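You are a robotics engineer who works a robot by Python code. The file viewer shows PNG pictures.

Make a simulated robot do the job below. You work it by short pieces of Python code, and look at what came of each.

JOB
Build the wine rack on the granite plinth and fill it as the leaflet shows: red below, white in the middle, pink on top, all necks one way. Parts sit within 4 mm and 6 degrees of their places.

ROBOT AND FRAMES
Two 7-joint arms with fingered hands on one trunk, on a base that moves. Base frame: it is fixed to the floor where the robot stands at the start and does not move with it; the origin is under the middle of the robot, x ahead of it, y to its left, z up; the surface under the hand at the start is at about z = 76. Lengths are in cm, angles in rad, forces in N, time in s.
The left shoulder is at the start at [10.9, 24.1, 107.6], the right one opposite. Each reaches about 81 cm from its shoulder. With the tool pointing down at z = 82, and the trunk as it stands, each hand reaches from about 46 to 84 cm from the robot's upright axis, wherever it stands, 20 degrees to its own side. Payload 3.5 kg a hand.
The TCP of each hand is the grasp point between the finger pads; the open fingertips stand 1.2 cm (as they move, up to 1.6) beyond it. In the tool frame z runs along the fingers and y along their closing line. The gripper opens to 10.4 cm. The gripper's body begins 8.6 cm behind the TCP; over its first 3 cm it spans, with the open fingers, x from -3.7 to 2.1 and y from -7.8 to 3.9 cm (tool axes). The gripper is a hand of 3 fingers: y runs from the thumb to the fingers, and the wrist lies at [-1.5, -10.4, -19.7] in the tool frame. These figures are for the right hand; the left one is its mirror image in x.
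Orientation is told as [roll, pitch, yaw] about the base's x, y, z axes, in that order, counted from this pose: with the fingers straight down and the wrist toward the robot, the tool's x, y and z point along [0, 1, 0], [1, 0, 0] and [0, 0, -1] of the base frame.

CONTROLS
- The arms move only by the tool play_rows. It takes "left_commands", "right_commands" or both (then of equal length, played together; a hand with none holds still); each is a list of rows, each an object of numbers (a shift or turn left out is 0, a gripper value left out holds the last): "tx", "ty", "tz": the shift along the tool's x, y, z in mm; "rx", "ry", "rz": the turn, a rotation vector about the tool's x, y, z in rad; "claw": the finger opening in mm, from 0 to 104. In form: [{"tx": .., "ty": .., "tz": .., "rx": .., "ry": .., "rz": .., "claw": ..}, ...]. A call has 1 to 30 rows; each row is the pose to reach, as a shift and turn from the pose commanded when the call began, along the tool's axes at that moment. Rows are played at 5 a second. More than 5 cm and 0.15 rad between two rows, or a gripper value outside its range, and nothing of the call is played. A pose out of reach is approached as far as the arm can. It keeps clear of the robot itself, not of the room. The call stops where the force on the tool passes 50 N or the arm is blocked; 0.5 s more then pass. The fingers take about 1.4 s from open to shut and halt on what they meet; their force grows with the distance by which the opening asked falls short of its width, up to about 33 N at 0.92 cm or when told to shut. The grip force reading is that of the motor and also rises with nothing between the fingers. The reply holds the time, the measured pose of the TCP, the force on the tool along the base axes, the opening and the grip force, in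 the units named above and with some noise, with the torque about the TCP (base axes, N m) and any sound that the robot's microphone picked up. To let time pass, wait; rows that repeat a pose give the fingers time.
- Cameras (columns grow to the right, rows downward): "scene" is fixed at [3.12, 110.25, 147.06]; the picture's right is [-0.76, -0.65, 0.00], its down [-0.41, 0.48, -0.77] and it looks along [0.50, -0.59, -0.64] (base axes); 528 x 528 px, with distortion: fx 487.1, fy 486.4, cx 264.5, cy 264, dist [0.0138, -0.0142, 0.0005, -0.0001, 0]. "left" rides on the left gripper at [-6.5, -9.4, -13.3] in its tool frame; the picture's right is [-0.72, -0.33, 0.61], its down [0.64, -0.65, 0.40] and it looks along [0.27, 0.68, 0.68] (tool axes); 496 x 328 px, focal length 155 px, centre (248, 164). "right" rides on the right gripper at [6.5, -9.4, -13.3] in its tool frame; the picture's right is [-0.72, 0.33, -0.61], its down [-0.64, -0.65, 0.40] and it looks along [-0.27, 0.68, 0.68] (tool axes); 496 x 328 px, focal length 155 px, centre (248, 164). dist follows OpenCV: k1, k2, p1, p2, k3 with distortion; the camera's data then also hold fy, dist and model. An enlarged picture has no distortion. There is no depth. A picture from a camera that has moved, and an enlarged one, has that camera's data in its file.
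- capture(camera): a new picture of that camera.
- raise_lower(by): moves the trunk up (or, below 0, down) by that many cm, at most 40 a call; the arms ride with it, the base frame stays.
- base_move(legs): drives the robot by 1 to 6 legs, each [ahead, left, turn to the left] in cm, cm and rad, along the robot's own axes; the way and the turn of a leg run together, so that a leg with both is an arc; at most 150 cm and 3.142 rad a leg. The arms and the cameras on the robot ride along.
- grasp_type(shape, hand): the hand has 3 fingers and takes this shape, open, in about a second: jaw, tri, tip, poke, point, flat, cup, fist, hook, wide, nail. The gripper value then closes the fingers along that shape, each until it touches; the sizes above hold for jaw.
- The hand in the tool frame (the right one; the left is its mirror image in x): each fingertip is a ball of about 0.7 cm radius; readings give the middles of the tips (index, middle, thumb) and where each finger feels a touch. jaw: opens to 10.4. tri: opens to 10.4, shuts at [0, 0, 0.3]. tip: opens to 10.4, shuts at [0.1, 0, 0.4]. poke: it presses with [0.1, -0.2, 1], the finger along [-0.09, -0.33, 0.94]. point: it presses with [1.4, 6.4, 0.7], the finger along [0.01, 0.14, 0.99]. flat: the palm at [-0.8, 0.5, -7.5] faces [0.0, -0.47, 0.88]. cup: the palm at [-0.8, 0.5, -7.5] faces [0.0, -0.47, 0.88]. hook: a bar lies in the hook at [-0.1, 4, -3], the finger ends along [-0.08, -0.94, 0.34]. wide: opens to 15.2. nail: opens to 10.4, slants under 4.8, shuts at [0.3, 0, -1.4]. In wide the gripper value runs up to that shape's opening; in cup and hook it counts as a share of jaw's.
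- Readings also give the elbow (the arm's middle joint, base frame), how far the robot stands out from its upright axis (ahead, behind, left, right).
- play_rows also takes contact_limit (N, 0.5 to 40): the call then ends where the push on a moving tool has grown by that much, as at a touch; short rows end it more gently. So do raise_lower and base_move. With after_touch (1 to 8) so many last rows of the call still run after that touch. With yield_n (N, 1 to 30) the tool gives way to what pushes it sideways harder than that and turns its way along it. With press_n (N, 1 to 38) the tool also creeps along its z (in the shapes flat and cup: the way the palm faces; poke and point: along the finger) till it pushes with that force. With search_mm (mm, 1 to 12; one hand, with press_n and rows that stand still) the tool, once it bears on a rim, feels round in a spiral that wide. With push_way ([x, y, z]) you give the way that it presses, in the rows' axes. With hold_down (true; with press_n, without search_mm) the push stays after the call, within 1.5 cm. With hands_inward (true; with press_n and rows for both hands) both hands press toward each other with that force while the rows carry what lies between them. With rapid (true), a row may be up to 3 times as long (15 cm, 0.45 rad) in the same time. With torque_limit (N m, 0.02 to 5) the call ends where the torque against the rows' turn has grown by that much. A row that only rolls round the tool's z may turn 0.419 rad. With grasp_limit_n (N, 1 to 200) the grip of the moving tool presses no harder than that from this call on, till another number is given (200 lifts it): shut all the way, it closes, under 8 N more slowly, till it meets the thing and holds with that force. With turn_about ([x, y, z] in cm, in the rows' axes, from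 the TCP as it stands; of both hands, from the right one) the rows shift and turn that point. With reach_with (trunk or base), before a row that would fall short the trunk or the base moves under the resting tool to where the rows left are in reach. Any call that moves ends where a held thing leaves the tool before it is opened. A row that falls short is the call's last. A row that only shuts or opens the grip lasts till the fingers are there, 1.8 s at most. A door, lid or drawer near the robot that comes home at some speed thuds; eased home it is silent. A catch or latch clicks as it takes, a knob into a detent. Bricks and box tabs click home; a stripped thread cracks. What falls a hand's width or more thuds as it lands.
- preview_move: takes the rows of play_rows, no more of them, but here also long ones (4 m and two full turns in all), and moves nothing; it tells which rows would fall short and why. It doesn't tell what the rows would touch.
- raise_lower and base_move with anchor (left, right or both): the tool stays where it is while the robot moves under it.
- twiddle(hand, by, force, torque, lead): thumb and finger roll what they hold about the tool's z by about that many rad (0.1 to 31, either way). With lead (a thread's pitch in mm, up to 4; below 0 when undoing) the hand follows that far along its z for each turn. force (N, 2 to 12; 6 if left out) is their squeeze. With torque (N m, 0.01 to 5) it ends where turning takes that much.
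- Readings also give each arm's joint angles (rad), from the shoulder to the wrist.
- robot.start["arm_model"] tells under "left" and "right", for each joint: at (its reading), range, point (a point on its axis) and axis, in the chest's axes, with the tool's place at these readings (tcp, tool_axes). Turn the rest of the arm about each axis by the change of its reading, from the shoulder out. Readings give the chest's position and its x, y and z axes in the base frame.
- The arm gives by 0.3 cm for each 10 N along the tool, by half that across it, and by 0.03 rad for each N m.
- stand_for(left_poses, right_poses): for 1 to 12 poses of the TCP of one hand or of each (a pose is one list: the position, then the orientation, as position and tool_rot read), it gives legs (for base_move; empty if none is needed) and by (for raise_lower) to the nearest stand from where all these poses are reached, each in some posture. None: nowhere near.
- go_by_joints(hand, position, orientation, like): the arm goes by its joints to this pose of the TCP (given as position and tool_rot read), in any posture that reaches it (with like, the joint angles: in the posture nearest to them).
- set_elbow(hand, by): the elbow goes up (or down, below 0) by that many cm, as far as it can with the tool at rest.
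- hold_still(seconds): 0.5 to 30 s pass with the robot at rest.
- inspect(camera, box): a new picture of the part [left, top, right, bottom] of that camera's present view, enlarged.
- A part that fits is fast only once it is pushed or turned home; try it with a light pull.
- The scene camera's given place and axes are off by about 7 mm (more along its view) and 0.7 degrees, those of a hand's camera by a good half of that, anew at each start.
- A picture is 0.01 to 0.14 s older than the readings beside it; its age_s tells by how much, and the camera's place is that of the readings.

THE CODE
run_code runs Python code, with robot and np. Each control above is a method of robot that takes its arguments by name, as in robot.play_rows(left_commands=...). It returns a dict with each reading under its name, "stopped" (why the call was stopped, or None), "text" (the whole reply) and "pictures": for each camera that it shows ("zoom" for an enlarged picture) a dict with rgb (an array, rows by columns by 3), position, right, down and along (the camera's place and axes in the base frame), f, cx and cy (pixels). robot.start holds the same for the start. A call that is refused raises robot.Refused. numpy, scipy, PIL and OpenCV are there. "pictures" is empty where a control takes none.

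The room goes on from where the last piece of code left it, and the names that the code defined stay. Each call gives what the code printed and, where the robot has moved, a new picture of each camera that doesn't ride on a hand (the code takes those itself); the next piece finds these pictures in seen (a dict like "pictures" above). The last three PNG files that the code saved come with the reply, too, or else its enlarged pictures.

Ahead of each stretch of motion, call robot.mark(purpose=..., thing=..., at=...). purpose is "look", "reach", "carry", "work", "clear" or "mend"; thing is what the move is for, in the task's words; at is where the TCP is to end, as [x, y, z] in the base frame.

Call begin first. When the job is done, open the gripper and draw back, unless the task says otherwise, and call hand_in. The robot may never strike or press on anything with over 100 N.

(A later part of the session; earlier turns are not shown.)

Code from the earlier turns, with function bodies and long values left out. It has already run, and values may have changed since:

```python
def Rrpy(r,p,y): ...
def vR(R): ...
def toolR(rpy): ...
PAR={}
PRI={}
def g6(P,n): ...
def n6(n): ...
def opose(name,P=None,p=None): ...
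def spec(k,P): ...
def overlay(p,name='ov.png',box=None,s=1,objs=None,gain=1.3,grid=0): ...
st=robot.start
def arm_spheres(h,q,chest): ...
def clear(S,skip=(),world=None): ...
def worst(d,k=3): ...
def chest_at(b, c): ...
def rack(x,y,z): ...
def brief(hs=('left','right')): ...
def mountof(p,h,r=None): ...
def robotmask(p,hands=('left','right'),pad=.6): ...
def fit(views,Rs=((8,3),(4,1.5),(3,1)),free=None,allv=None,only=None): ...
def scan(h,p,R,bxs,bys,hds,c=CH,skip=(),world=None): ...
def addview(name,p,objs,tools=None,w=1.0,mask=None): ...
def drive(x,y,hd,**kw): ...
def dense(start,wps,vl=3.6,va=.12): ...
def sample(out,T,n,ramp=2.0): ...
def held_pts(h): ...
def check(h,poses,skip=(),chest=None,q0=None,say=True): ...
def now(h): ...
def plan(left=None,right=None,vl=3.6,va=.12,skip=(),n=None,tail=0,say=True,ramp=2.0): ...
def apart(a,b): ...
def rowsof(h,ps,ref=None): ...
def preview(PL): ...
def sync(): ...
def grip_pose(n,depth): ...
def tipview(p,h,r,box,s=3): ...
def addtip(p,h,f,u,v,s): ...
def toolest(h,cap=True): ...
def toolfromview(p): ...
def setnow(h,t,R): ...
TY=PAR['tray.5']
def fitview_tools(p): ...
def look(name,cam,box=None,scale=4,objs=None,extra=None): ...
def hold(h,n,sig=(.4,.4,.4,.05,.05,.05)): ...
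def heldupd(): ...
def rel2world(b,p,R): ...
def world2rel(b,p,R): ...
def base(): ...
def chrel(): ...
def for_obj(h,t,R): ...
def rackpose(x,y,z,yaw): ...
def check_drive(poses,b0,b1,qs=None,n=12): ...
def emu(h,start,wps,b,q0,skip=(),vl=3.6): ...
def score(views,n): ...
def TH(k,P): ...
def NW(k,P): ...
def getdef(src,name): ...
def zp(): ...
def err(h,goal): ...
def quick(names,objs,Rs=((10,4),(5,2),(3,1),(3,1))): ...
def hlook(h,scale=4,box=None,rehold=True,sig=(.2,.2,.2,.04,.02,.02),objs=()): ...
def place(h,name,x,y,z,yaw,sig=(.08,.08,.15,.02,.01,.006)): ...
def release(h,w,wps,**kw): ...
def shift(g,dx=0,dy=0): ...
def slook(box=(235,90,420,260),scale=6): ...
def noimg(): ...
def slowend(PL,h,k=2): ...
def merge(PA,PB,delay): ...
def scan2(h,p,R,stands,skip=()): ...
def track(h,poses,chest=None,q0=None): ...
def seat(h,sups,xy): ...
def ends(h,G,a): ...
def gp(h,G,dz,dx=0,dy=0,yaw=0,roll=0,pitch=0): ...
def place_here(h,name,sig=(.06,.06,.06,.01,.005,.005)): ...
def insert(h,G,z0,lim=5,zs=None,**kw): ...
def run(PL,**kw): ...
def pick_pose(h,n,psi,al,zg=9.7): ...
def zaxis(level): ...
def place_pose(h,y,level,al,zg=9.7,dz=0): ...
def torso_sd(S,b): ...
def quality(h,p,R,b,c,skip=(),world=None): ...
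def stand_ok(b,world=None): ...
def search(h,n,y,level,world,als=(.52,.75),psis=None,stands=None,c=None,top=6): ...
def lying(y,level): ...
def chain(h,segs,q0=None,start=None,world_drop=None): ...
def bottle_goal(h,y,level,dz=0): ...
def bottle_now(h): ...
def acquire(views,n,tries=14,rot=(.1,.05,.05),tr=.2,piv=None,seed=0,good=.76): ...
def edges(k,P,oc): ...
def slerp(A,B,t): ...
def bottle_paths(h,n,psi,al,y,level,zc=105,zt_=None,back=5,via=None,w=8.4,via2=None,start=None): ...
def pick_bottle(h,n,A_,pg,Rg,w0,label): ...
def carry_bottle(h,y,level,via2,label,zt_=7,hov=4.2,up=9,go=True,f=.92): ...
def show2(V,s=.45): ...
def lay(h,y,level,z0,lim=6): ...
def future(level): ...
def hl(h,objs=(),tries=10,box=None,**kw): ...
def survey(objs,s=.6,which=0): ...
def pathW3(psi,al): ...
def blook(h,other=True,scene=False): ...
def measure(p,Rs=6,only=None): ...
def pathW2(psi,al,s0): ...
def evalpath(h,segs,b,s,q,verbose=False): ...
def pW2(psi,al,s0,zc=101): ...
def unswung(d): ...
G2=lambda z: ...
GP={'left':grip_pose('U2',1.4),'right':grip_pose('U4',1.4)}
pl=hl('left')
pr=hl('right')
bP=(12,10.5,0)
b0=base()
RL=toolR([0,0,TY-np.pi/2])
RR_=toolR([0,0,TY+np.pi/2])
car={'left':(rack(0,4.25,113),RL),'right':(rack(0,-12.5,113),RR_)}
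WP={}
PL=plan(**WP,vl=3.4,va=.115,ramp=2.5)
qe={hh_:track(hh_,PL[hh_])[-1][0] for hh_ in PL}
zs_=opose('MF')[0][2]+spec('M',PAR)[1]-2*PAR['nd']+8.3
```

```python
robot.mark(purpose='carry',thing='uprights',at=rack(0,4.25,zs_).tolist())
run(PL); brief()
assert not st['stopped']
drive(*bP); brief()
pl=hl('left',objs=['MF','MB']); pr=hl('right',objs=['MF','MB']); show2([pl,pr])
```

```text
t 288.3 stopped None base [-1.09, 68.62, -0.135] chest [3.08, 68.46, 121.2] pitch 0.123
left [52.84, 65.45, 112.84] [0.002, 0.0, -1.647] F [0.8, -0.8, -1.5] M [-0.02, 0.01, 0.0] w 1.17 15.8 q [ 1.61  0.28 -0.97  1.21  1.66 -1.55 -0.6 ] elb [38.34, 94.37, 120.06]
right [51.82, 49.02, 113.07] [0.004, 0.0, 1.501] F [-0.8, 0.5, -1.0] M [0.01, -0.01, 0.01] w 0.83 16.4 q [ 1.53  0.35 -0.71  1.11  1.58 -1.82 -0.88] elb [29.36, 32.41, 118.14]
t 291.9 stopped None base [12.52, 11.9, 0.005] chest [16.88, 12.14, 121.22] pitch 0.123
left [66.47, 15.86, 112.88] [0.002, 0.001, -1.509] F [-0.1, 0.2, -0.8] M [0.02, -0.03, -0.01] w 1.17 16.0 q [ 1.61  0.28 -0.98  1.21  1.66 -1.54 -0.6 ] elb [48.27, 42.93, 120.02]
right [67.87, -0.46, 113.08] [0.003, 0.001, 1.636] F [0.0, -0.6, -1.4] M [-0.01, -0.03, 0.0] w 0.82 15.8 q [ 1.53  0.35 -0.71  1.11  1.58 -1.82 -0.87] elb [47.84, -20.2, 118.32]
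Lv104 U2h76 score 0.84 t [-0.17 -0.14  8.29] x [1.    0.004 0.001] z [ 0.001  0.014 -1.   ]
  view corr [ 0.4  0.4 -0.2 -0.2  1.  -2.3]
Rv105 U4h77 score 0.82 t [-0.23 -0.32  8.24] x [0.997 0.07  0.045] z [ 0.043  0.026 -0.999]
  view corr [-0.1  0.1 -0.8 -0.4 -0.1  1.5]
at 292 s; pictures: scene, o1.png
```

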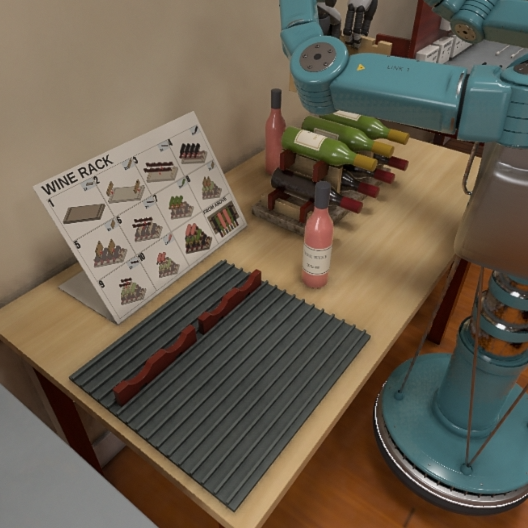

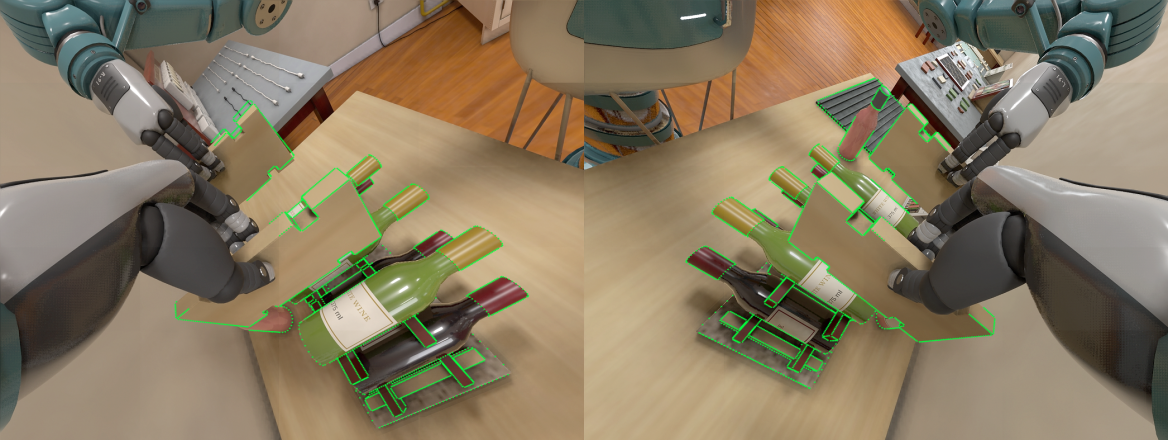

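```python
h='left'; G=seat(h,['MF','MB'],(0,4.25)); err(h,G(0))
PL=plan(left=[(*gp(h,G,100),3),gp(h,G,30.5)],vl=2.6,ramp=2.5,tail=1); preview(PL)
robot.mark(purpose='carry',thing='upright',at=gp(h,G,0)[0].tolist())
run(PL); brief([h])
p=hl(h,objs=['MF','MB']); G=seat(h,['MF','MB'],(0,4.25)); ends(h,G,4.8); overlay(p,'o1.png',s=.6)
```

```text
seat [ 0.02  4.23 15.06] span 9.63 dz 0.07 yaw-rack 0.0051
  off mm [  4.86  11.19 146.11] mrad [ 15.9   0.1 -11.7]
left 8 rows | fingers B5 4.0@6 B6 4.0@6 MB 8.2@6 | hand B6 11.7@6 B5 12.3@6 B7 14.9@6 | held MF 0.4@6 MB 0.6@6 B5 0.7@6 | arm P2 7.9@6 B5 19.7@6 MF 21.6@6
   unreachable [] min margin 0.48 end q [ 1.39  0.33 -1.06  1.32  1.57 -1.34 -0.64] elbow [ 47.01  43.95 113.59]
   hands apart 7.8
   preview: ['every row is in reach']
t 293.6 stopped None base [12.53, 11.87, 0.005] chest [16.88, 12.15, 121.22] pitch 0.123
left [66.08, 14.93, 101.32] [0.001, -0.011, -1.498] F [0.2, -0.8, -2.1] M [0.02, 0.0, 0.03] w 1.12 16.4 q [ 1.37  0.32 -1.02  1.32  1.54 -1.37 -0.64] elb [46.75, 43.48, 113.24]
Lv106 U2h78 score 0.81 t [ 0.02 -0.16  8.31] x [ 0.999 -0.037 -0.019] z [-0.019  0.016 -1.   ]
  view corr [-0.2  0.4 -0.9  0.4 -1.8 -0.9]
  seat [-0.02  4.24 15.1 ] span 9.60 dz -0.07 yaw-rack 0.0029
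  off mm [ 1.55  0.12 30.45] mrad [  3.9 -18.5  40.5]
   end [4.8 0.  0. ] off mm [ 1.5  2.1 31.3]
   end [-4.8 -0.  -0. ] off mm [ 1.6 -1.8 29.6]
at 294 s; pictures: scene, o1.png
```

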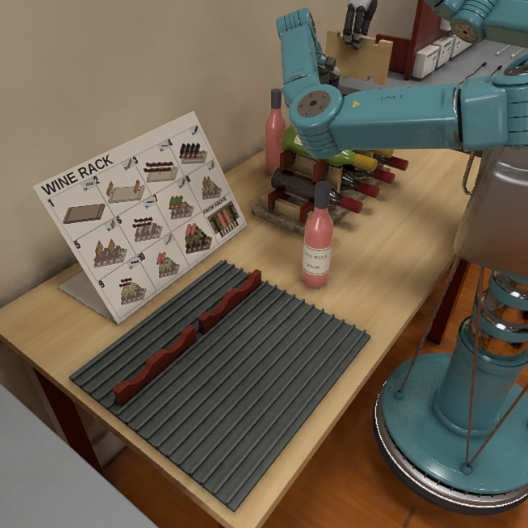

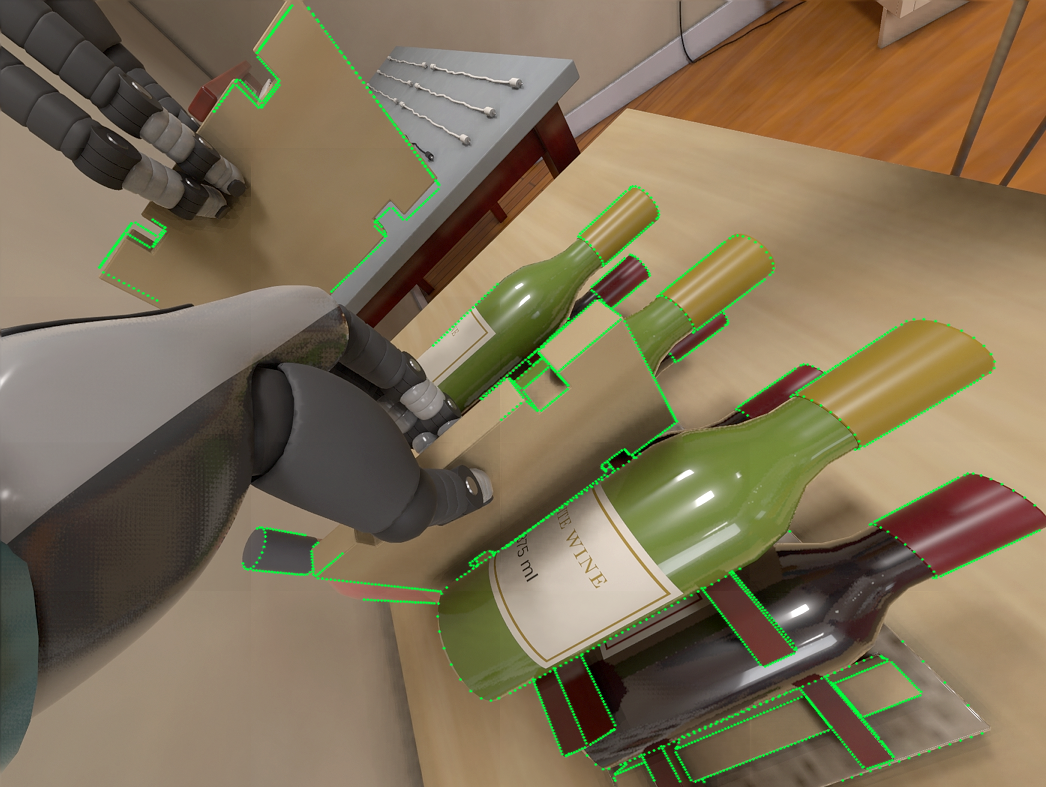

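```python
e,_=err(h,G(0))
robot.mark(purpose='carry',thing='upright',at=gp(h,G,0)[0].tolist())
r=insert(h,G,30.5,dx=.15*e[0],dy=.3*e[1],zs=[29.5,28,26,23.5,20.5,16.5,13,9.5,5.5,2,0,-1.2])
p=hl(h,objs=['MF','MB']); G=seat(h,['MF','MB'],(0,4.25)); ends(h,G,4.8); overlay(p,'o1.png',s=.6)
```

```text
off mm [ 1.55  0.12 30.45] mrad [  3.9 -18.5  40.5]
STOPPED stopped in row 10 (left hand): the force on the tool changed by as much as was asked; the commanded pose now l
left F [1.8, -0.5, 0.2] M [0.0, 0.03, 0.02] elb [46.88, 43.0, 112.07] t 296.1
Lv107 U2h79 score 0.83 t [-0.23 -0.22  8.29] x [ 1.    -0.013  0.019] z [ 0.02   0.025 -0.999]
  view corr [-0.3  0.7 -0.5 -1.3  0.5 -1.1]
  seat [-0.05  4.27 15.08] span 9.65 dz -0.05 yaw-rack -0.0005
  off mm [ 0.04  0.57 11.82] mrad [  5.1  31.8 -17.2]
   end [ 4.8 -0.   0. ] off mm [ 0.  -0.3 10.3]
   end [-4.8  0.  -0. ] off mm [ 0.   1.4 13.4]
at 296 s; pictures: scene, o1.png
```

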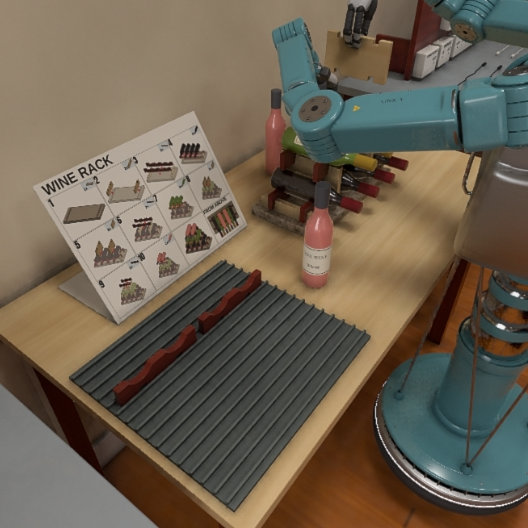

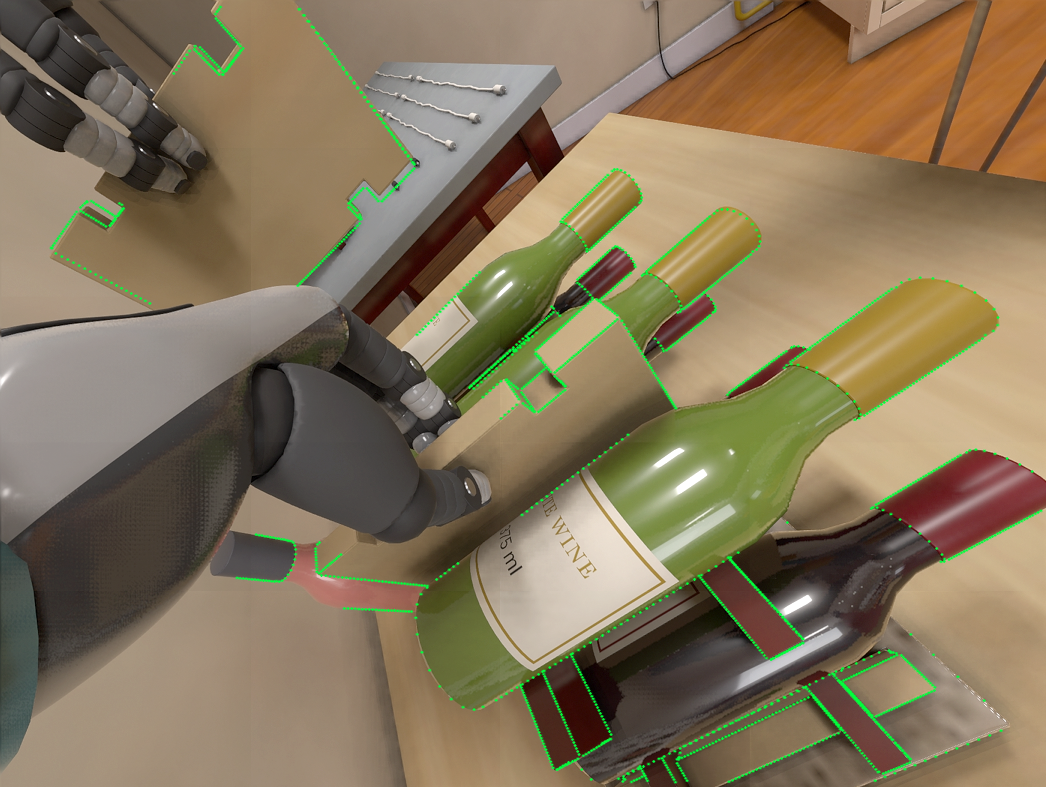

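```python
robot.mark(purpose='carry',thing='upright',at=gp(h,G,0)[0].tolist())
rows=[gp(h,G,11.8,dy=-.1,pitch=.02,yaw=.004),gp(h,G,11,dy=-.5,pitch=.015,yaw=.008),gp(h,G,9,dy=-.6,pitch=.01,yaw=.008)]+[gp(h,G,z,dy=-.2,pitch=.01,yaw=.002) for z in (6,3,0.5,-1.2)]
r=run({h:rows},contact_limit=8); brief([h])
p=hl(h,objs=['MF','MB']); G=seat(h,['MF','MB'],(0,4.25)); ends(h,G,4.8); overlay(p,'o1.png',s=.6)
```

```text
STOPPED stopped in row 6 (left hand): the force on the tool changed by as much as was asked; the commanded pose now li
t 297.7 stopped stopped in row 6 (left hand): the force on the tool changed by as much as was asked; the commanded pose now lies on the row's line, as far along as the tool got base [12.53, 11.87, 0.005] chest [16.87, 12.15, 121.21] pitch 0.123
left [66.03, 14.8, 99.5] [0.006, -0.026, -1.515] F [2.1, 0.0, 0.6] M [0.02, 0.0, 0.02] w 1.11 15.7 q [ 1.33  0.32 -1.02  1.32  1.52 -1.34 -0.68] elb [46.86, 43.77, 112.07]
Lv108 U2h80 score 0.84 t [-0.21 -0.44  8.26] x [1.    0.007 0.023] z [ 0.023  0.053 -0.998]
  view corr [ 0.5 -0.   0.2  0.8  1.1 -2.6]
  seat [-0.06  4.28 15.09] span 9.65 dz -0.09 yaw-rack 0.0001
  off mm [-0.11  0.7  12.16] mrad [ 24.9  17.7 -16.7]
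   end [4.8 0.  0. ] off mm [-0.1 -0.1 11.3]
   end [-4.8 -0.  -0. ] off mm [-0.1  1.5 13. ]
at 298 s; pictures: scene, o1.png
```

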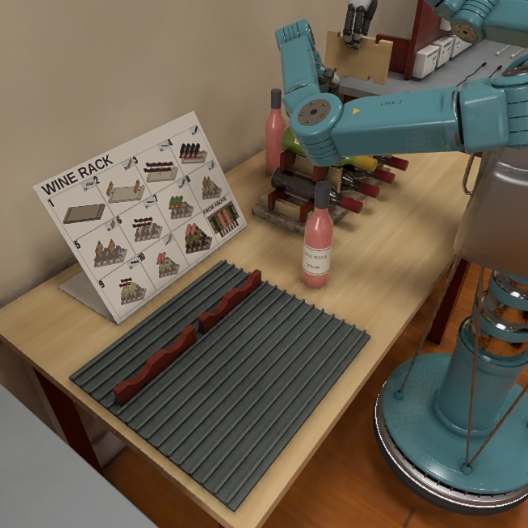

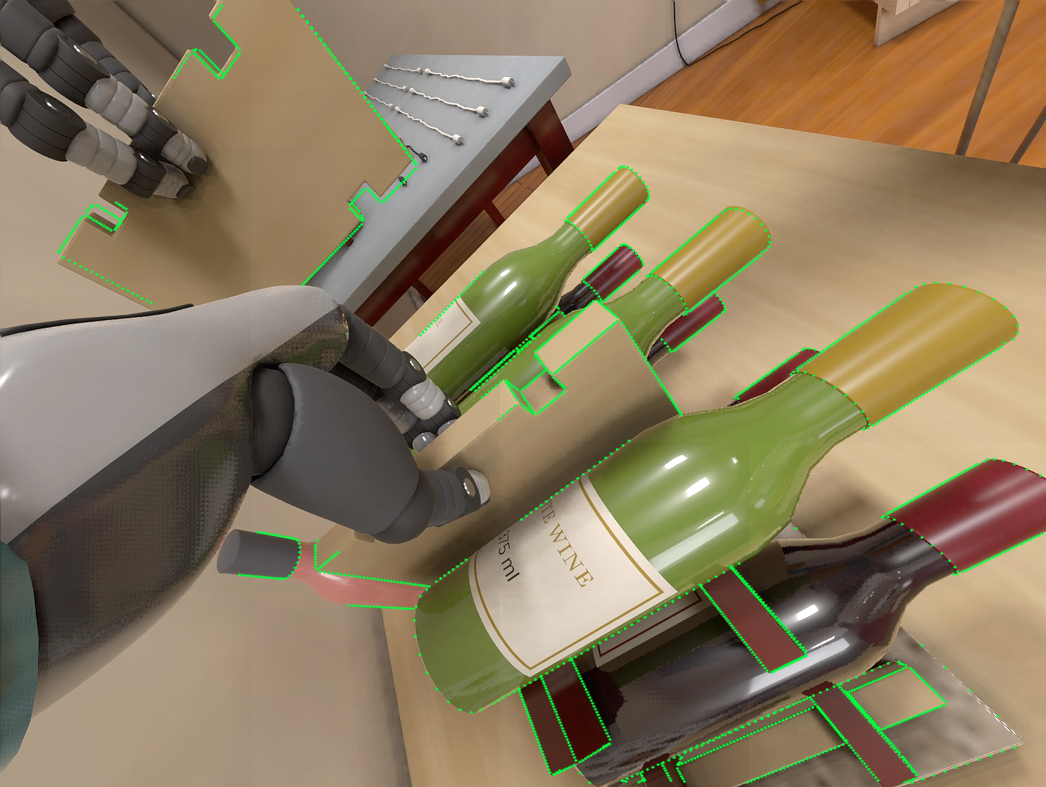

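```python
robot.mark(purpose='mend',thing='upright',at=gp(h,G,0)[0].tolist())
t0,R0_=now(h)[:2]; Rp=opose('plinth')[1]
r=run({h:[(t0+Rp@[0,.04,.18],Rp@Rrpy(0.004,0,.008)@Rp.T@R0_,0)]}); brief([h])
p=hl(h,objs=['MF','MB']); G=seat(h,['MF','MB'],(0,4.25)); ends(h,G,4.8); noimg()
```

```text
t 298.3 stopped None base [12.53, 11.87, 0.005] chest [16.87, 12.14, 121.22] pitch 0.123
left [65.95, 14.92, 99.49] [0.0, -0.021, -1.51] F [1.3, 0.3, -0.4] M [0.02, 0.02, 0.0] w 1.19 15.9 q [ 1.33  0.32 -1.02  1.32  1.52 -1.35 -0.67] elb [46.3, 43.85, 111.94]
Lv109 U2h81 score 0.83 t [-0.08 -0.31  8.26] x [1.    0.007 0.005] z [ 0.004  0.034 -0.999]
  view corr [ 0.2  0.8 -0.8  1.  -0.5 -3.3]
  seat [-0.05  4.27 15.09] span 9.64 dz -0.07 yaw-rack -0.0001
  off mm [-0.14  1.11 12.77] mrad [15.4  5.7 -8.8]
   end [ 4.8 -0.   0. ] off mm [-0.1  0.7 12.5]
   end [-4.8  0.  -0. ] off mm [-0.1  1.5 13. ]
at 298 s; pictures: scene, none.png
```

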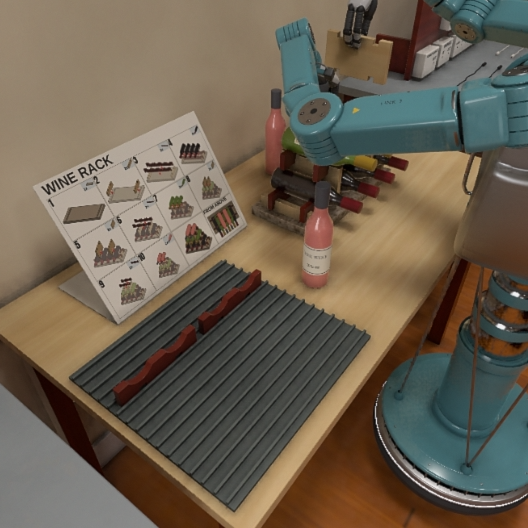

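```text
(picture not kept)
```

```python
r=run({h:[gp(h,G,15.5,dy=.5,dx=.2),gp(h,G,15.5,dy=.3,dx=.2)]}); brief([h])
p=hl(h,objs=['MF','MB']); G=seat(h,['MF','MB'],(0,4.25)); ends(h,G,4.8); noimg()
```

```text
t 298.9 stopped None base [12.53, 11.87, 0.005] chest [16.86, 12.17, 121.22] pitch 0.123
left [65.99, 15.05, 99.71] [0.011, -0.032, -1.5] F [0.9, -0.6, -1.2] M [0.01, 0.04, 0.02] w 1.2 15.9 q [ 1.32  0.34 -1.01  1.35  1.52 -1.34 -0.66] elb [46.36, 44.2, 111.74]
Lv110 U2h82 score 0.84 t [-0.02 -0.26  8.28] x [ 1.    -0.008 -0.006] z [-0.006  0.028 -1.   ]
  view corr [ 0.1 -0.1 -1.1 -0.1  1.4 -3.4]
  seat [-0.05  4.27 15.07] span 9.64 dz -0.04 yaw-rack 0.0007
  off mm [ 1.58  0.25 16.11] mrad [ -5.9 -13.7  15.2]
   end [4.8 0.  0. ] off mm [ 1.6  1.  16.8]
   end [-4.8 -0.  -0. ] off mm [ 1.6 -0.5 15.4]
at 299 s; pictures: scene, none.png
```

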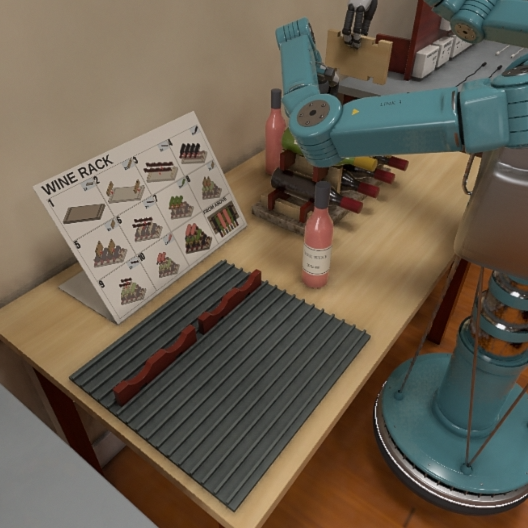

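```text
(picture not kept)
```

```python
robot.mark(purpose='carry',thing='upright',at=gp(h,G,0)[0].tolist())
rows=[gp(h,G,z,dx=.8,dy=-.1,pitch=-.006,roll=-.003,yaw=.002) for z in (15.3,14,12,9.5,6.5,3.5,1,-1.2)]
r=run({h:rows},contact_limit=6); brief([h])
p=hl(h,objs=['MF','MB']); G=seat(h,['MF','MB'],(0,4.25)); ends(h,G,4.8); noimg()
```

```text
t 300.9 stopped None base [12.53, 11.87, 0.005] chest [16.84, 12.14, 121.23] pitch 0.123
left [66.01, 14.78, 98.3] [0.011, -0.035, -1.512] F [0.6, -0.3, 2.3] M [-0.01, 0.04, -0.02] w 1.2 16.0 q [ 1.3   0.33 -1.02  1.33  1.52 -1.32 -0.7 ] elb [45.8, 43.96, 111.05]
Lv111 U2h83 score 0.82 t [-0.15 -0.3   8.24] x [ 1.    -0.012  0.009] z [ 0.009  0.034 -0.999]
  view corr [ 0.2  0.  -0.8 -0.6  0.7 -1.9]
  seat [-0.04  4.27 15.18] span 9.66 dz -0.24 yaw-rack 0.0008
  off mm [ 0.19 -0.1   0.05] mrad [ 0.5 -0.5  4.4]
   end [4.8 0.  0. ] off mm [0.2 0.1 0.1]
   end [-4.8 -0.  -0. ] off mm [ 0.2 -0.3  0. ]
at 301 s; pictures: scene, none.png
```

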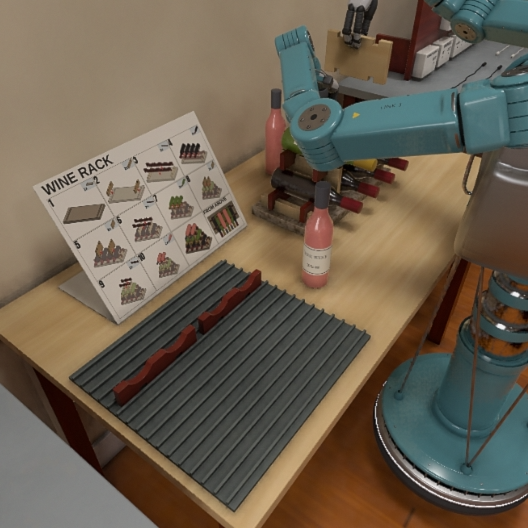

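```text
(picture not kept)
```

```python
print(g6(PAR,'MF'),g6(PAR,'MB'),[PRI[x] for x in n6('MB')])
place_here('left','VL')
pr=hl('right',objs=['MF','MB','VL']); print(g6(PAR,'MF'),g6(PAR,'MB'),g6(PAR,'VL'))
h='right'; G=seat(h,['MF','MB'],(0,-4.25)); err(h,G(0))
t0,R0_=now('left')[:2]
bS=(-4,68,-.05); GS={'left':grip_pose('S1',1.2),'right':grip_pose('S2',1.2)}
pl_=rel2world(base(),*world2rel(bS,GS['left'][0]*[1,1,0]+[0,6,110],GS['left'][1])); print(pl_[0])
PA=release('left',3.0,[(t0+[0,0,6],R0_,3.,3),(pl_[0],pl_[1],2.7)],vl=3.4,va=.125,ramp=2.5,skip=['VL'])
PB=plan(right=[(*gp(h,G,125),3),gp(h,G,85)[:3]+(2,),gp(h,G,30.5)],vl=2.4,ramp=2.5,tail=1)
PL=merge(PA,PB,6); preview(PL)
overlay(pr,'o1.png',s=.6)
```

```text
[-4.82  0.08 12.28  0.02 -0.01  0.01] [ 4.81  0.02 12.14 -0.   -0.    0.  ] [(4.820763530185069, 0.06), (0.0457151706894271, 0.06), (12.16153830670389, 0.06), (0.0, 0.01), (0.0, 0.005), (0.0, 0.005)]
  placed VL [-0.02  4.26 13.97]
Rv112 U4h84 score 0.78 t [-0.15 -0.3   8.26] x [1.    0.006 0.019] z [ 0.019  0.021 -1.   ]
  view corr [-0.2  0.1 -0.7 -0.3  0.2  1. ]
[-4.77 -0.04 12.18 -0.01  0.    0.  ] [ 4.83  0.03 12.16  0.   -0.    0.  ] [-0.04  4.27 13.99  0.   -0.    0.  ]
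  seat [ 0.04 -4.25 15.11] span 9.59 dz -0.04 yaw-rack 0.0048
  off mm [  9.18 -71.62 148.  ] mrad [-21.6 -16.6  -6.5]
[ 68.2   33.01 110.  ]
left 17 rows | fingers B5 1.8@0 B6 2.0@0 MB 6.6@0 | hand VL 6.5@0 B6 9.9@0 B5 10.5@0 | arm P2 5.9@0 VL 16.8@0 B5 17.9@0
   unreachable [] min margin 0.29 end q [ 1.5   0.69 -1.01  1.82  0.92 -1.72  1.  ] elbow [ 43.02  53.85 117.65]
   hands apart 9.4
right 10 rows | fingers B6 3.9@8 B7 4.0@8 VL 5.4@8 | hand VL 10.2@8 B6 11.7@8 B7 12.3@8 | held B6 0.6@8 MF 0.6@8 B7 0.6@8 | arm B7 18.7@8 MF 20.8@8 MB 22.8@8
   unreachable [] min margin 0.23 end q [ 1.35  0.34 -0.94  1.22  1.6  -1.5  -0.86] elbow [ 47.22 -19.48 112.84]
   hands apart 0.5
   merged 18 rows; apart 9.3@3
   preview: ['every row is in reach']
at 301 s; pictures: scene, o1.png
```

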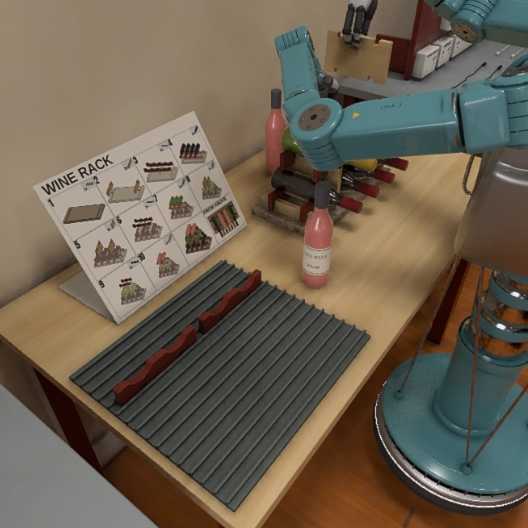

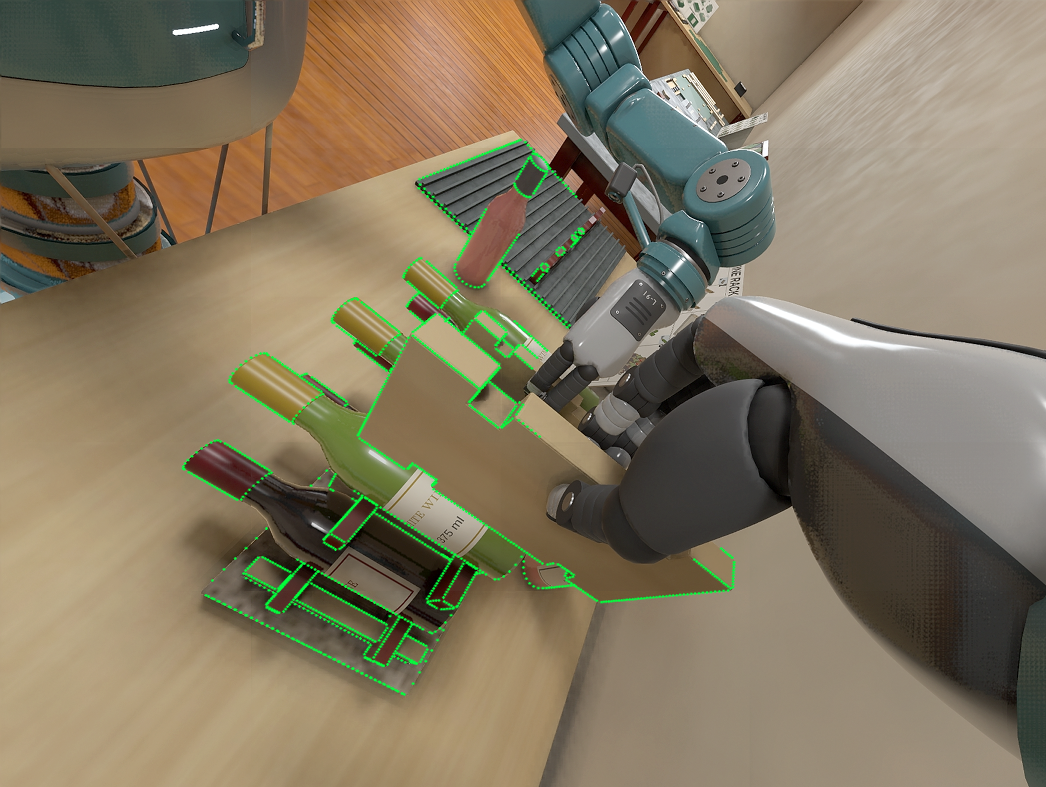

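```python
PA=release('left',3.0,[(t0+[0,0,6],R0_,3.,3),(pl_[0]+[-3,0,0],pl_[1],2.7)],vl=3.4,va=.125,ramp=2.5,skip=['VL'],say=False)
PL=merge(PA,PB,6)
robot.mark(purpose='carry',thing='upright',at=gp(h,G,0)[0].tolist())
run(PL); brief()
p=hl(h,objs=['MF','MB']); G=seat(h,['MF','MB'],(0,-4.25)); ends(h,G,4.8)
pl=hl('left',objs=['VL']); print(g6(PAR,'VL')); show2([p,pl])
```

```text
merged 18 rows; apart 9.3@3
t 306.6 stopped None base [12.53, 11.87, 0.005] chest [16.89, 12.18, 121.03] pitch 0.124
left [65.24, 33.15, 109.79] [0.001, 0.007, 0.121] F [0.4, 1.1, 0.4] M [0.01, -0.02, -0.02] w 2.89 0.1 q [ 1.46  0.74 -0.96  1.96  0.94 -1.79  1.06] elb [42.04, 55.11, 116.59]
right [66.74, 6.31, 101.21] [0.016, -0.017, 1.643] F [-0.4, 0.3, -0.8] M [-0.01, 0.03, -0.01] w 0.73 15.8 q [ 1.28  0.28 -0.77  1.22  1.46 -1.61 -0.87] elb [46.98, -17.69, 110.87]
Rv113 U4h85 score 0.81 t [-0.1  -0.35  8.27] x [ 0.999 -0.036  0.009] z [ 0.01   0.028 -1.   ]
  view corr [-0.   0.6 -0.6 -0.4 -0.9  1.2]
  seat [ 0.02 -4.26 15.11] span 9.60 dz -0.05 yaw-rack 0.0061
  off mm [ 1.4  -0.94 29.71] mrad [-10.1   8.1  40.3]
   end [-4.8 -0.   0. ] off mm [ 1.4 -2.9 30.1]
   end [ 4.8  0.  -0. ] off mm [ 1.4  1.  29.3]
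  view corr [-0.6 -0.5 -0.1 -3.7  0.3 -2.3]
[-0.02  4.25 14.   -0.    0.    0.  ]
at 307 s; pictures: scene, o1.png
```

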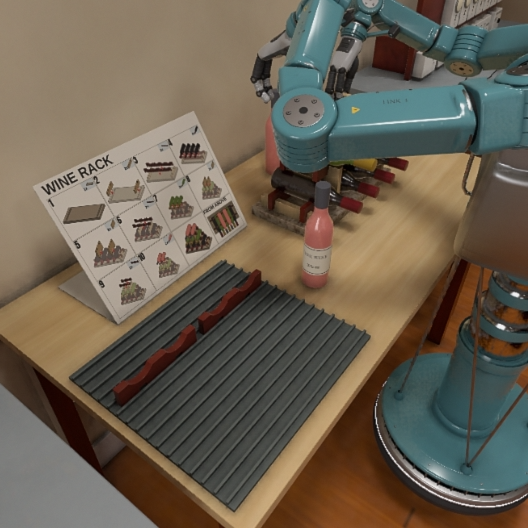

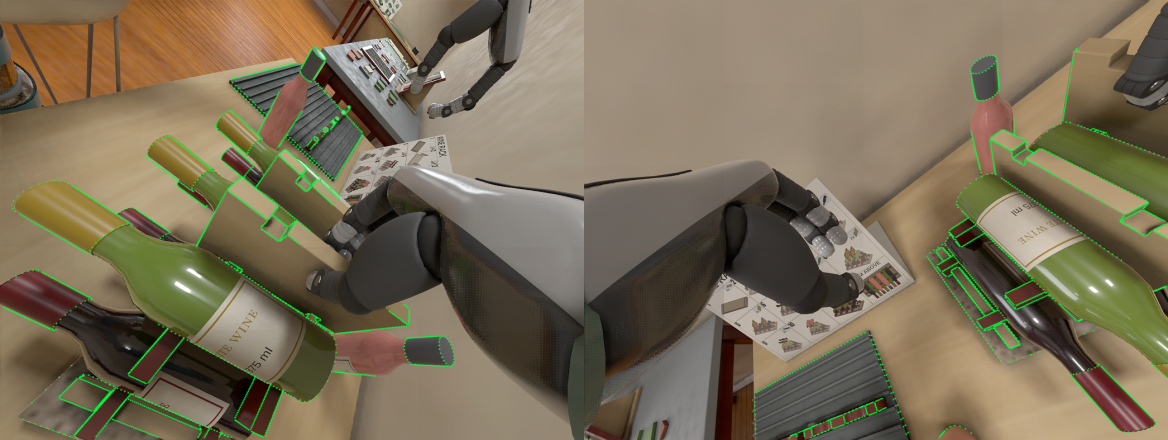

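```python
robot.mark(purpose='carry',thing='upright',at=gp(h,G,0)[0].tolist())
rows=[gp(h,G,z,dx=.6,dy=-.2,yaw=.012) for z in (29,27,24,20.5,17.5,15.5)]
r=run({h:rows},contact_limit=5); brief([h])
p=hl(h,objs=['MF','MB']); G=seat(h,['MF','MB'],(0,-4.25)); ends(h,G,4.8); noimg()
```

```text
t 308.2 stopped None base [12.53, 11.87, 0.005] chest [16.88, 12.18, 121.03] pitch 0.124
right [66.46, 6.56, 99.87] [0.016, -0.028, 1.613] F [-0.3, -0.1, -2.0] M [0.02, -0.03, 0.0] w 0.73 16.1 q [ 1.24  0.29 -0.77  1.26  1.44 -1.57 -0.84] elb [46.5, -18.57, 109.94]
Rv115 U4h86 score 0.83 t [-0.1  -0.33  8.26] x [ 0.999 -0.036  0.009] z [ 0.01   0.025 -1.   ]
  view corr [-0.3 -0.1 -0.   0.  -2.8  1.3]
  seat [ 0.07 -4.26 15.1 ] span 9.60 dz -0.01 yaw-rack 0.0051
  off mm [-0.94  1.14 16.45] mrad [4.3 8.5 9.9]
   end [-4.8 -0.   0. ] off mm [-0.9  0.7 16.9]
   end [ 4.8  0.  -0. ] off mm [-0.9  1.6 16. ]
at 308 s; pictures: scene, none.png
```

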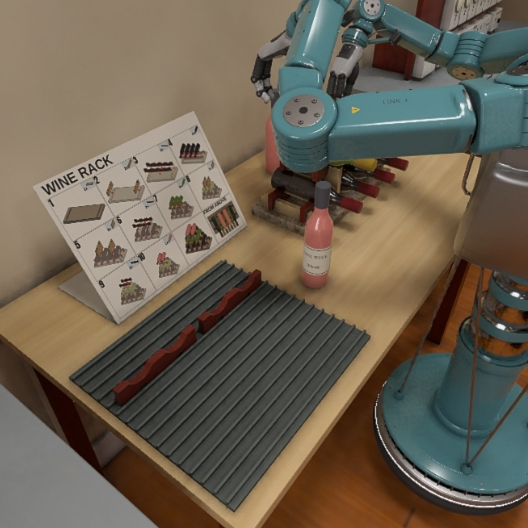

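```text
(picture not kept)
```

```python
rows=[gp(h,G,z,dx=-.2,dy=.25,yaw=.001,roll=.002,pitch=.004) for z in (15.8,14.3,12.3,9.5,6.5,3.5,1,-1.2)]
r=run({h:rows},contact_limit=6); brief([h])
p=hl(h,objs=['MF','MB']); G=seat(h,['MF','MB'],(0,-4.25)); ends(h,G,4.8); noimg()
```

```text
STOPPED stopped in row 6 (right hand): the force on the tool changed by as much as was asked; the commanded pose now l
t 309.9 stopped stopped in row 6 (right hand): the force on the tool changed by as much as was asked; the commanded pose now lies on the row's line, as far along as the tool got base [12.53, 11.87, 0.005] chest [16.87, 12.18, 121.03] pitch 0.124
right [66.4, 6.44, 99.46] [0.008, -0.03, 1.603] F [0.5, 0.6, 0.4] M [0.04, 0.0, -0.02] w 0.73 16.3 q [ 1.23  0.3  -0.77  1.28  1.44 -1.56 -0.84] elb [46.4, -18.91, 109.43]
Rv116 U4h87 score 0.84 t [-0.09 -0.19  8.25] x [ 1.    -0.008  0.011] z [ 0.011  0.003 -1.   ]
  view corr [-0.7 -0.1  0.3  2.3 -0.9  1.5]
  seat [ 0.07 -4.26 15.1 ] span 9.57 dz -0.01 yaw-rack 0.0051
  off mm [-0.78  1.95 12.61] mrad [ 25.   -0.2 -26.3]
   end [-4.8 -0.   0. ] off mm [-0.8  3.2 12.6]
   end [ 4.8  0.  -0. ] off mm [-0.8  0.7 12.6]
at 310 s; pictures: scene, none.png
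```

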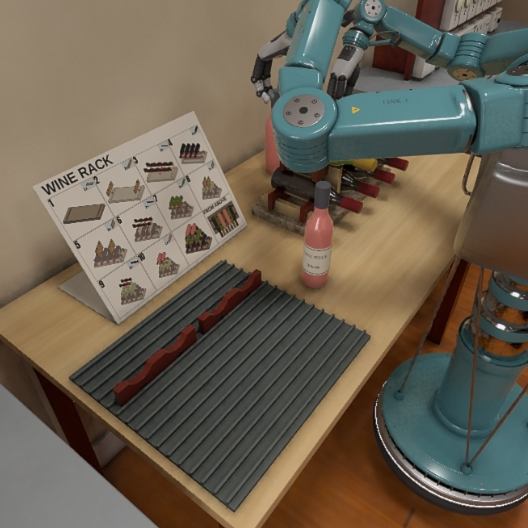

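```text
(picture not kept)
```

```python
robot.mark(purpose='mend',thing='upright',at=gp(h,G,0)[0].tolist())
r=run({h:[gp(h,G,15.3,dy=1.2,dx=-.2,yaw=-.015,roll=.015),gp(h,G,15.3,dy=.3,dx=0,yaw=-.007,roll=.01)]}); brief([h])
p=hl(h,objs=['MF','MB']); G=seat(h,['MF','MB'],(0,-4.25)); ends(h,G,4.8); noimg()
```

```text
t 310.5 stopped None base [12.53, 11.87, 0.005] chest [16.89, 12.19, 121.03] pitch 0.124
right [66.54, 6.47, 99.73] [0.009, -0.011, 1.627] F [1.2, 0.6, -2.6] M [-0.01, 0.04, -0.01] w 0.73 15.7 q [ 1.24  0.29 -0.78  1.25  1.44 -1.58 -0.86] elb [46.59, -18.12, 110.1]
Rv117 U4h88 score 0.84 t [-0.19 -0.13  8.26] x [ 1.    -0.011  0.025] z [ 0.024 -0.004 -1.   ]
  view corr [ 0.9  1.9  0.3 -0.5 -2.5  0.9]
  seat [ 0.06 -4.25 15.11] span 9.57 dz -0.02 yaw-rack 0.0068
  off mm [ 1.6   0.35 14.63] mrad [ 15.  -14.   -2.7]
   end [-4.8 -0.   0. ] off mm [ 1.6  0.5 14. ]
   end [ 4.8  0.  -0. ] off mm [ 1.6  0.2 15.3]
at 311 s; pictures: scene, none.png
```

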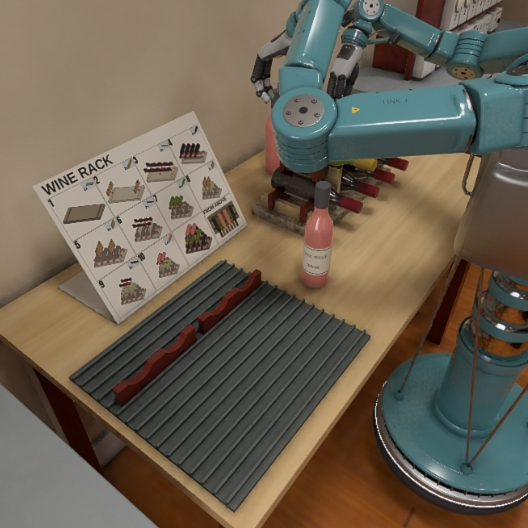

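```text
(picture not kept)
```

```python
robot.mark(purpose='carry',thing='upright',at=gp(h,G,0)[0].tolist())
rows=[gp(h,G,z,dx=.7,dy=-.1,pitch=-.008,roll=rl,yaw=0) for z,rl in ((14.2,.013),(13,.012),(11.3,.01),(9,.008),(6,.005),(3,.003),(.8,.003),(-1.2,.003))]
r=run({h:rows},contact_limit=6); brief([h])
p=hl(h,objs=['MF','MB']); G=seat(h,['MF','MB'],(0,-4.25)); ends(h,G,4.8); overlay(p,'o1.png',s=.6)
```

```text
t 312.4 stopped None base [12.53, 11.87, 0.005] chest [16.86, 12.18, 121.04] pitch 0.123
right [66.6, 6.45, 98.34] [0.009, -0.003, 1.629] F [0.0, 0.1, 0.6] M [-0.01, -0.01, 0.01] w 0.74 15.7 q [ 1.23  0.28 -0.79  1.24  1.42 -1.56 -0.87] elb [46.41, -18.22, 109.26]
Rv118 U4h89 score 0.87 t [-0.08 -0.17  8.24] x [ 1.    -0.013  0.013] z [ 0.013  0.001 -1.   ]
  view corr [ 0.8 -0.4 -1.   0.1 -3.5  2.3]
  seat [ 0.07 -4.27 15.1 ] span 9.60 dz -0.01 yaw-rack 0.0069
  off mm [0.33 0.27 0.85] mrad [-0.6  0.5 -1. ]
   end [-4.8 -0.   0. ] off mm [0.3 0.3 0.9]
   end [ 4.8  0.  -0. ] off mm [0.3 0.2 0.8]
at 312 s; pictures: scene, o1.png
```

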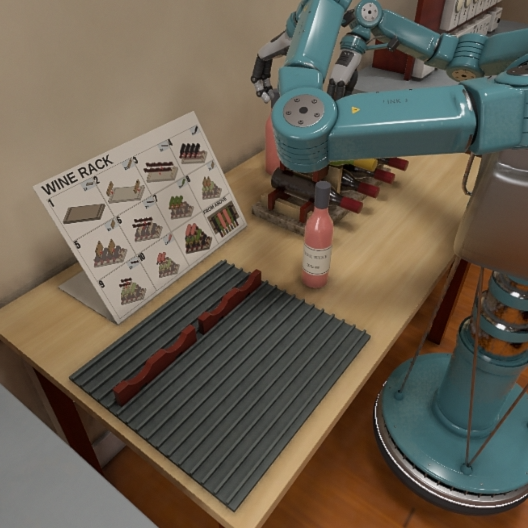

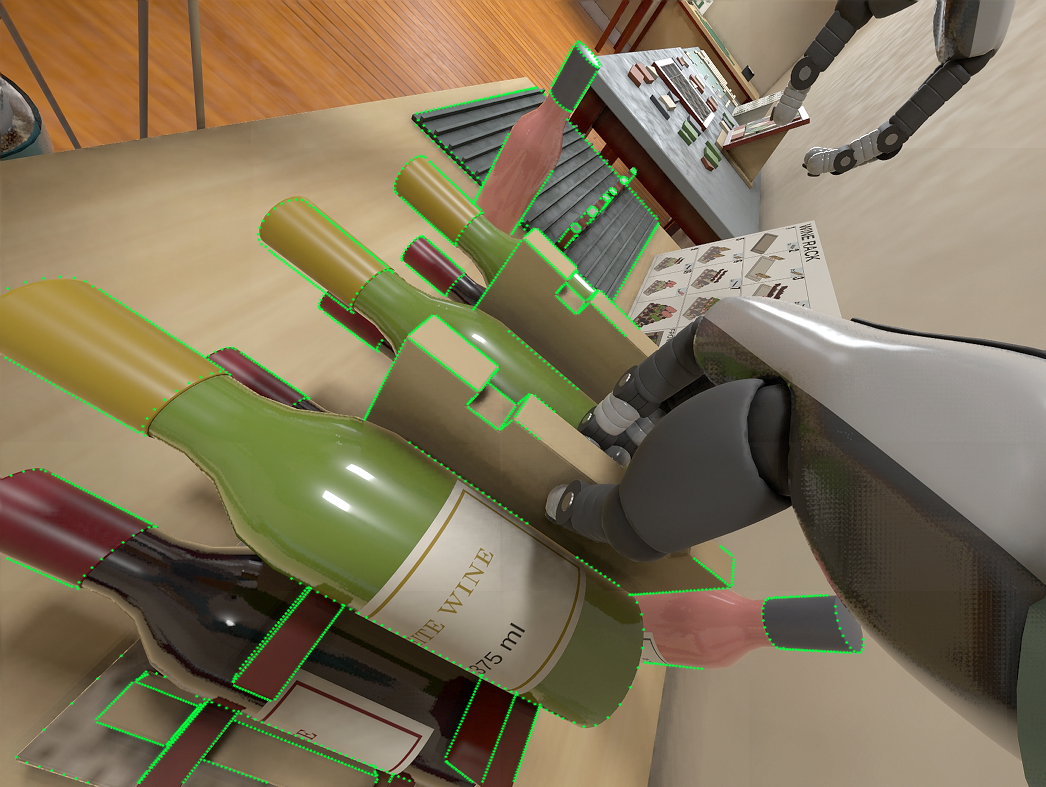

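```python
place_here('right','VR')
GS={'left':grip_pose('S1',1.2),'right':grip_pose('S2',1.2)}; print(GS['left'][0],GS['right'][0]); b0=base()
for bT_ in [(-4,68,-.05),(-6,68,-.05),(-8,68,0),(-6,70,-.1),(-4,70,-.1),(-9,70,-.05),(-6,66,0)]:
    c=chest_at(bT_,chrel()); out=[]
    for hh_,n_ in (('left','S1'),('right','S2')):
        s=(GS[hh_][0]*[1,1,0]+[0,0,108],GS[hh_][1],2.7)
        pr=rel2world(b0,*world2rel(bT_,s[0],s[1])); st0=(*now(hh_)[:2],2.7)
        d=dense(st0,[(*pr,2.7)],3.6); q1=track(hh_,sample(*d,16))
        d=dense(s,[(*GS[hh_],2.7)],3.6); ps=sample(*d,10); qs=track(hh_,[s]+ps,c,q1[-1][0]); q=qs[-1]
        out.append('%s tracked z %.0f %s mg %.2f q %s'%(hh_,q[1][2],worst(clear(arm_spheres(hh_,q[0],c))),min(x[2] for x in qs+q1),q[0]) if all(qs) and all(q1) else 'none')
    print(bT_,*out,sep='\n    ')
```

```text
placed VR [ 0.11 -4.25 13.98]
[52.75 80.05 79.82] [54.06 60.08 79.82]
(-4, 68, -0.05)
    left tracked z 107 table3:14.9 S1:16.1 tray:17.3 mg 0.24 q [ 1.15  0.54 -1.5   1.55  0.45 -1.15  1.37]
    right tracked z 102 P2:6.7 S2:16.1 tray:17.3 mg 0.29 q [ 0.99  0.24 -1.18  1.3   0.36 -1.12  0.94]
(-6, 68, -0.05)
    left tracked z 106 table3:14.7 S1:16.1 tray:17.3 mg 0.24 q [ 1.13  0.5  -1.43  1.45  0.46 -1.12  1.29]
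    right tracked z 102 P2:7.7 S2:16.1 tray:17.3 mg 0.32 q [ 0.99  0.18 -1.11  1.18  0.36 -1.08  0.85]
(-8, 68, 0)
    left tracked z 107 table3:15.1 S1:16.1 tray:17.3 mg 0.24 q [ 1.17  0.38 -1.45  1.28  0.51 -1.05  1.21]
    right tracked z 102 P2:8.2 S2:16.1 tray:17.3 mg 0.33 q [ 0.98  0.19 -1.03  1.13  0.34 -1.07  0.8 ]
(-6, 70, -0.1)
    left tracked z 107 table3:14.9 S1:16.1 tray:17.3 mg 0.24 q [ 1.15  0.53 -1.48  1.49  0.47 -1.15  1.37]
    right tracked z 102 P2:8.4 S2:16.1 tray:17.3 mg 0.35 q [ 0.99  0.15 -1.09  1.13  0.37 -1.05  0.78]
(-4, 70, -0.1)
    left tracked z 107 table3:15.1 S1:16.1 tray:17.3 mg 0.24 q [ 1.18  0.56 -1.55  1.58  0.46 -1.18  1.45]
    right tracked z 102 P2:7.7 S2:16.1 tray:17.3 mg 0.31 q [ 0.97  0.2  -1.13  1.26  0.36 -1.1   0.85]
(-9, 70, -0.05)
    left tracked z 107 table3:15.4 S1:16.1 tray:17.3 mg 0.24 q [ 1.2   0.39 -1.49  1.26  0.53 -1.05  1.26]
    right tracked z 103 P2:9.0 S2:16.1 tray:17.3 mg 0.38 q [ 1.01  0.13 -1.    1.01  0.37 -1.    0.7 ]
(-6, 66, 0)
    left tracked z 106 table3:14.5 S1:16.1 tray:17.3 mg 0.24 q [ 1.12  0.47 -1.4   1.41  0.47 -1.09  1.21]
    right tracked z 102 P2:6.9 S2:16.1 tray:17.3 mg 0.29 q [ 0.99  0.21 -1.13  1.22  0.34 -1.11  0.92]
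at 312 s; pictures: none, as the robot has not moved
```

```python
bS=(-5,69.5,-.05); t0,R0_=now('right')[:2]
pr_=rel2world(b0,*world2rel(bS,GS['right'][0]*[1,1,0]+[-1.5,0,108.5],GS['right'][1])); print(pr_[0])
PL=release('right',3.0,[(t0+[0,0,6],R0_,3.,3),(pr_[0],pr_[1],2.7)],vl=3.4,va=.135,ramp=2.5,skip=['VR']); preview(PL)
print([round(check('right',[x],say=False)[0]['fingers']['VR'][0],1) for x in PL['right']])
qe={'right':track('right',PL['right'])[-1][0]}
check_drive({'right':PL['right'][-1],'left':(*now('left')[:2],2.7)},b0,bS,qs=qe,n=24)
```

```text
[ 70.52   5.63 108.5 ]
right 15 rows | fingers B6 1.8@0 B7 1.9@0 VL 3.9@0 | hand VR 6.5@0 VL 8.4@0 B6 9.7@0 | arm B7 16.0@0 VR 16.4@0 MF 17.9@0
   unreachable [] min margin 0.27 end q [ 1.41  0.29 -0.92  1.61  0.72 -1.73  0.83] elbow [ 47.99 -17.97 114.21]
   hands apart 10.7
   preview: ['every row is in reach']
[0.6, 0.6, 1.4, 3.6, 4.2, 4.5, 4.8, 5.1, 5.5, 5.8, 6.2, 6.6, 6.9, 7.3, 7.5, 7.6]
  drive right VL:7.6 VR:7.6 P2:10.4 ends at [ 52.56  60.08 108.5 ]
  drive left P2:14.1 B5:17.0 MB:18.1 ends at [ 48.78  87.82 109.79]
at 312 s; pictures: scene
```

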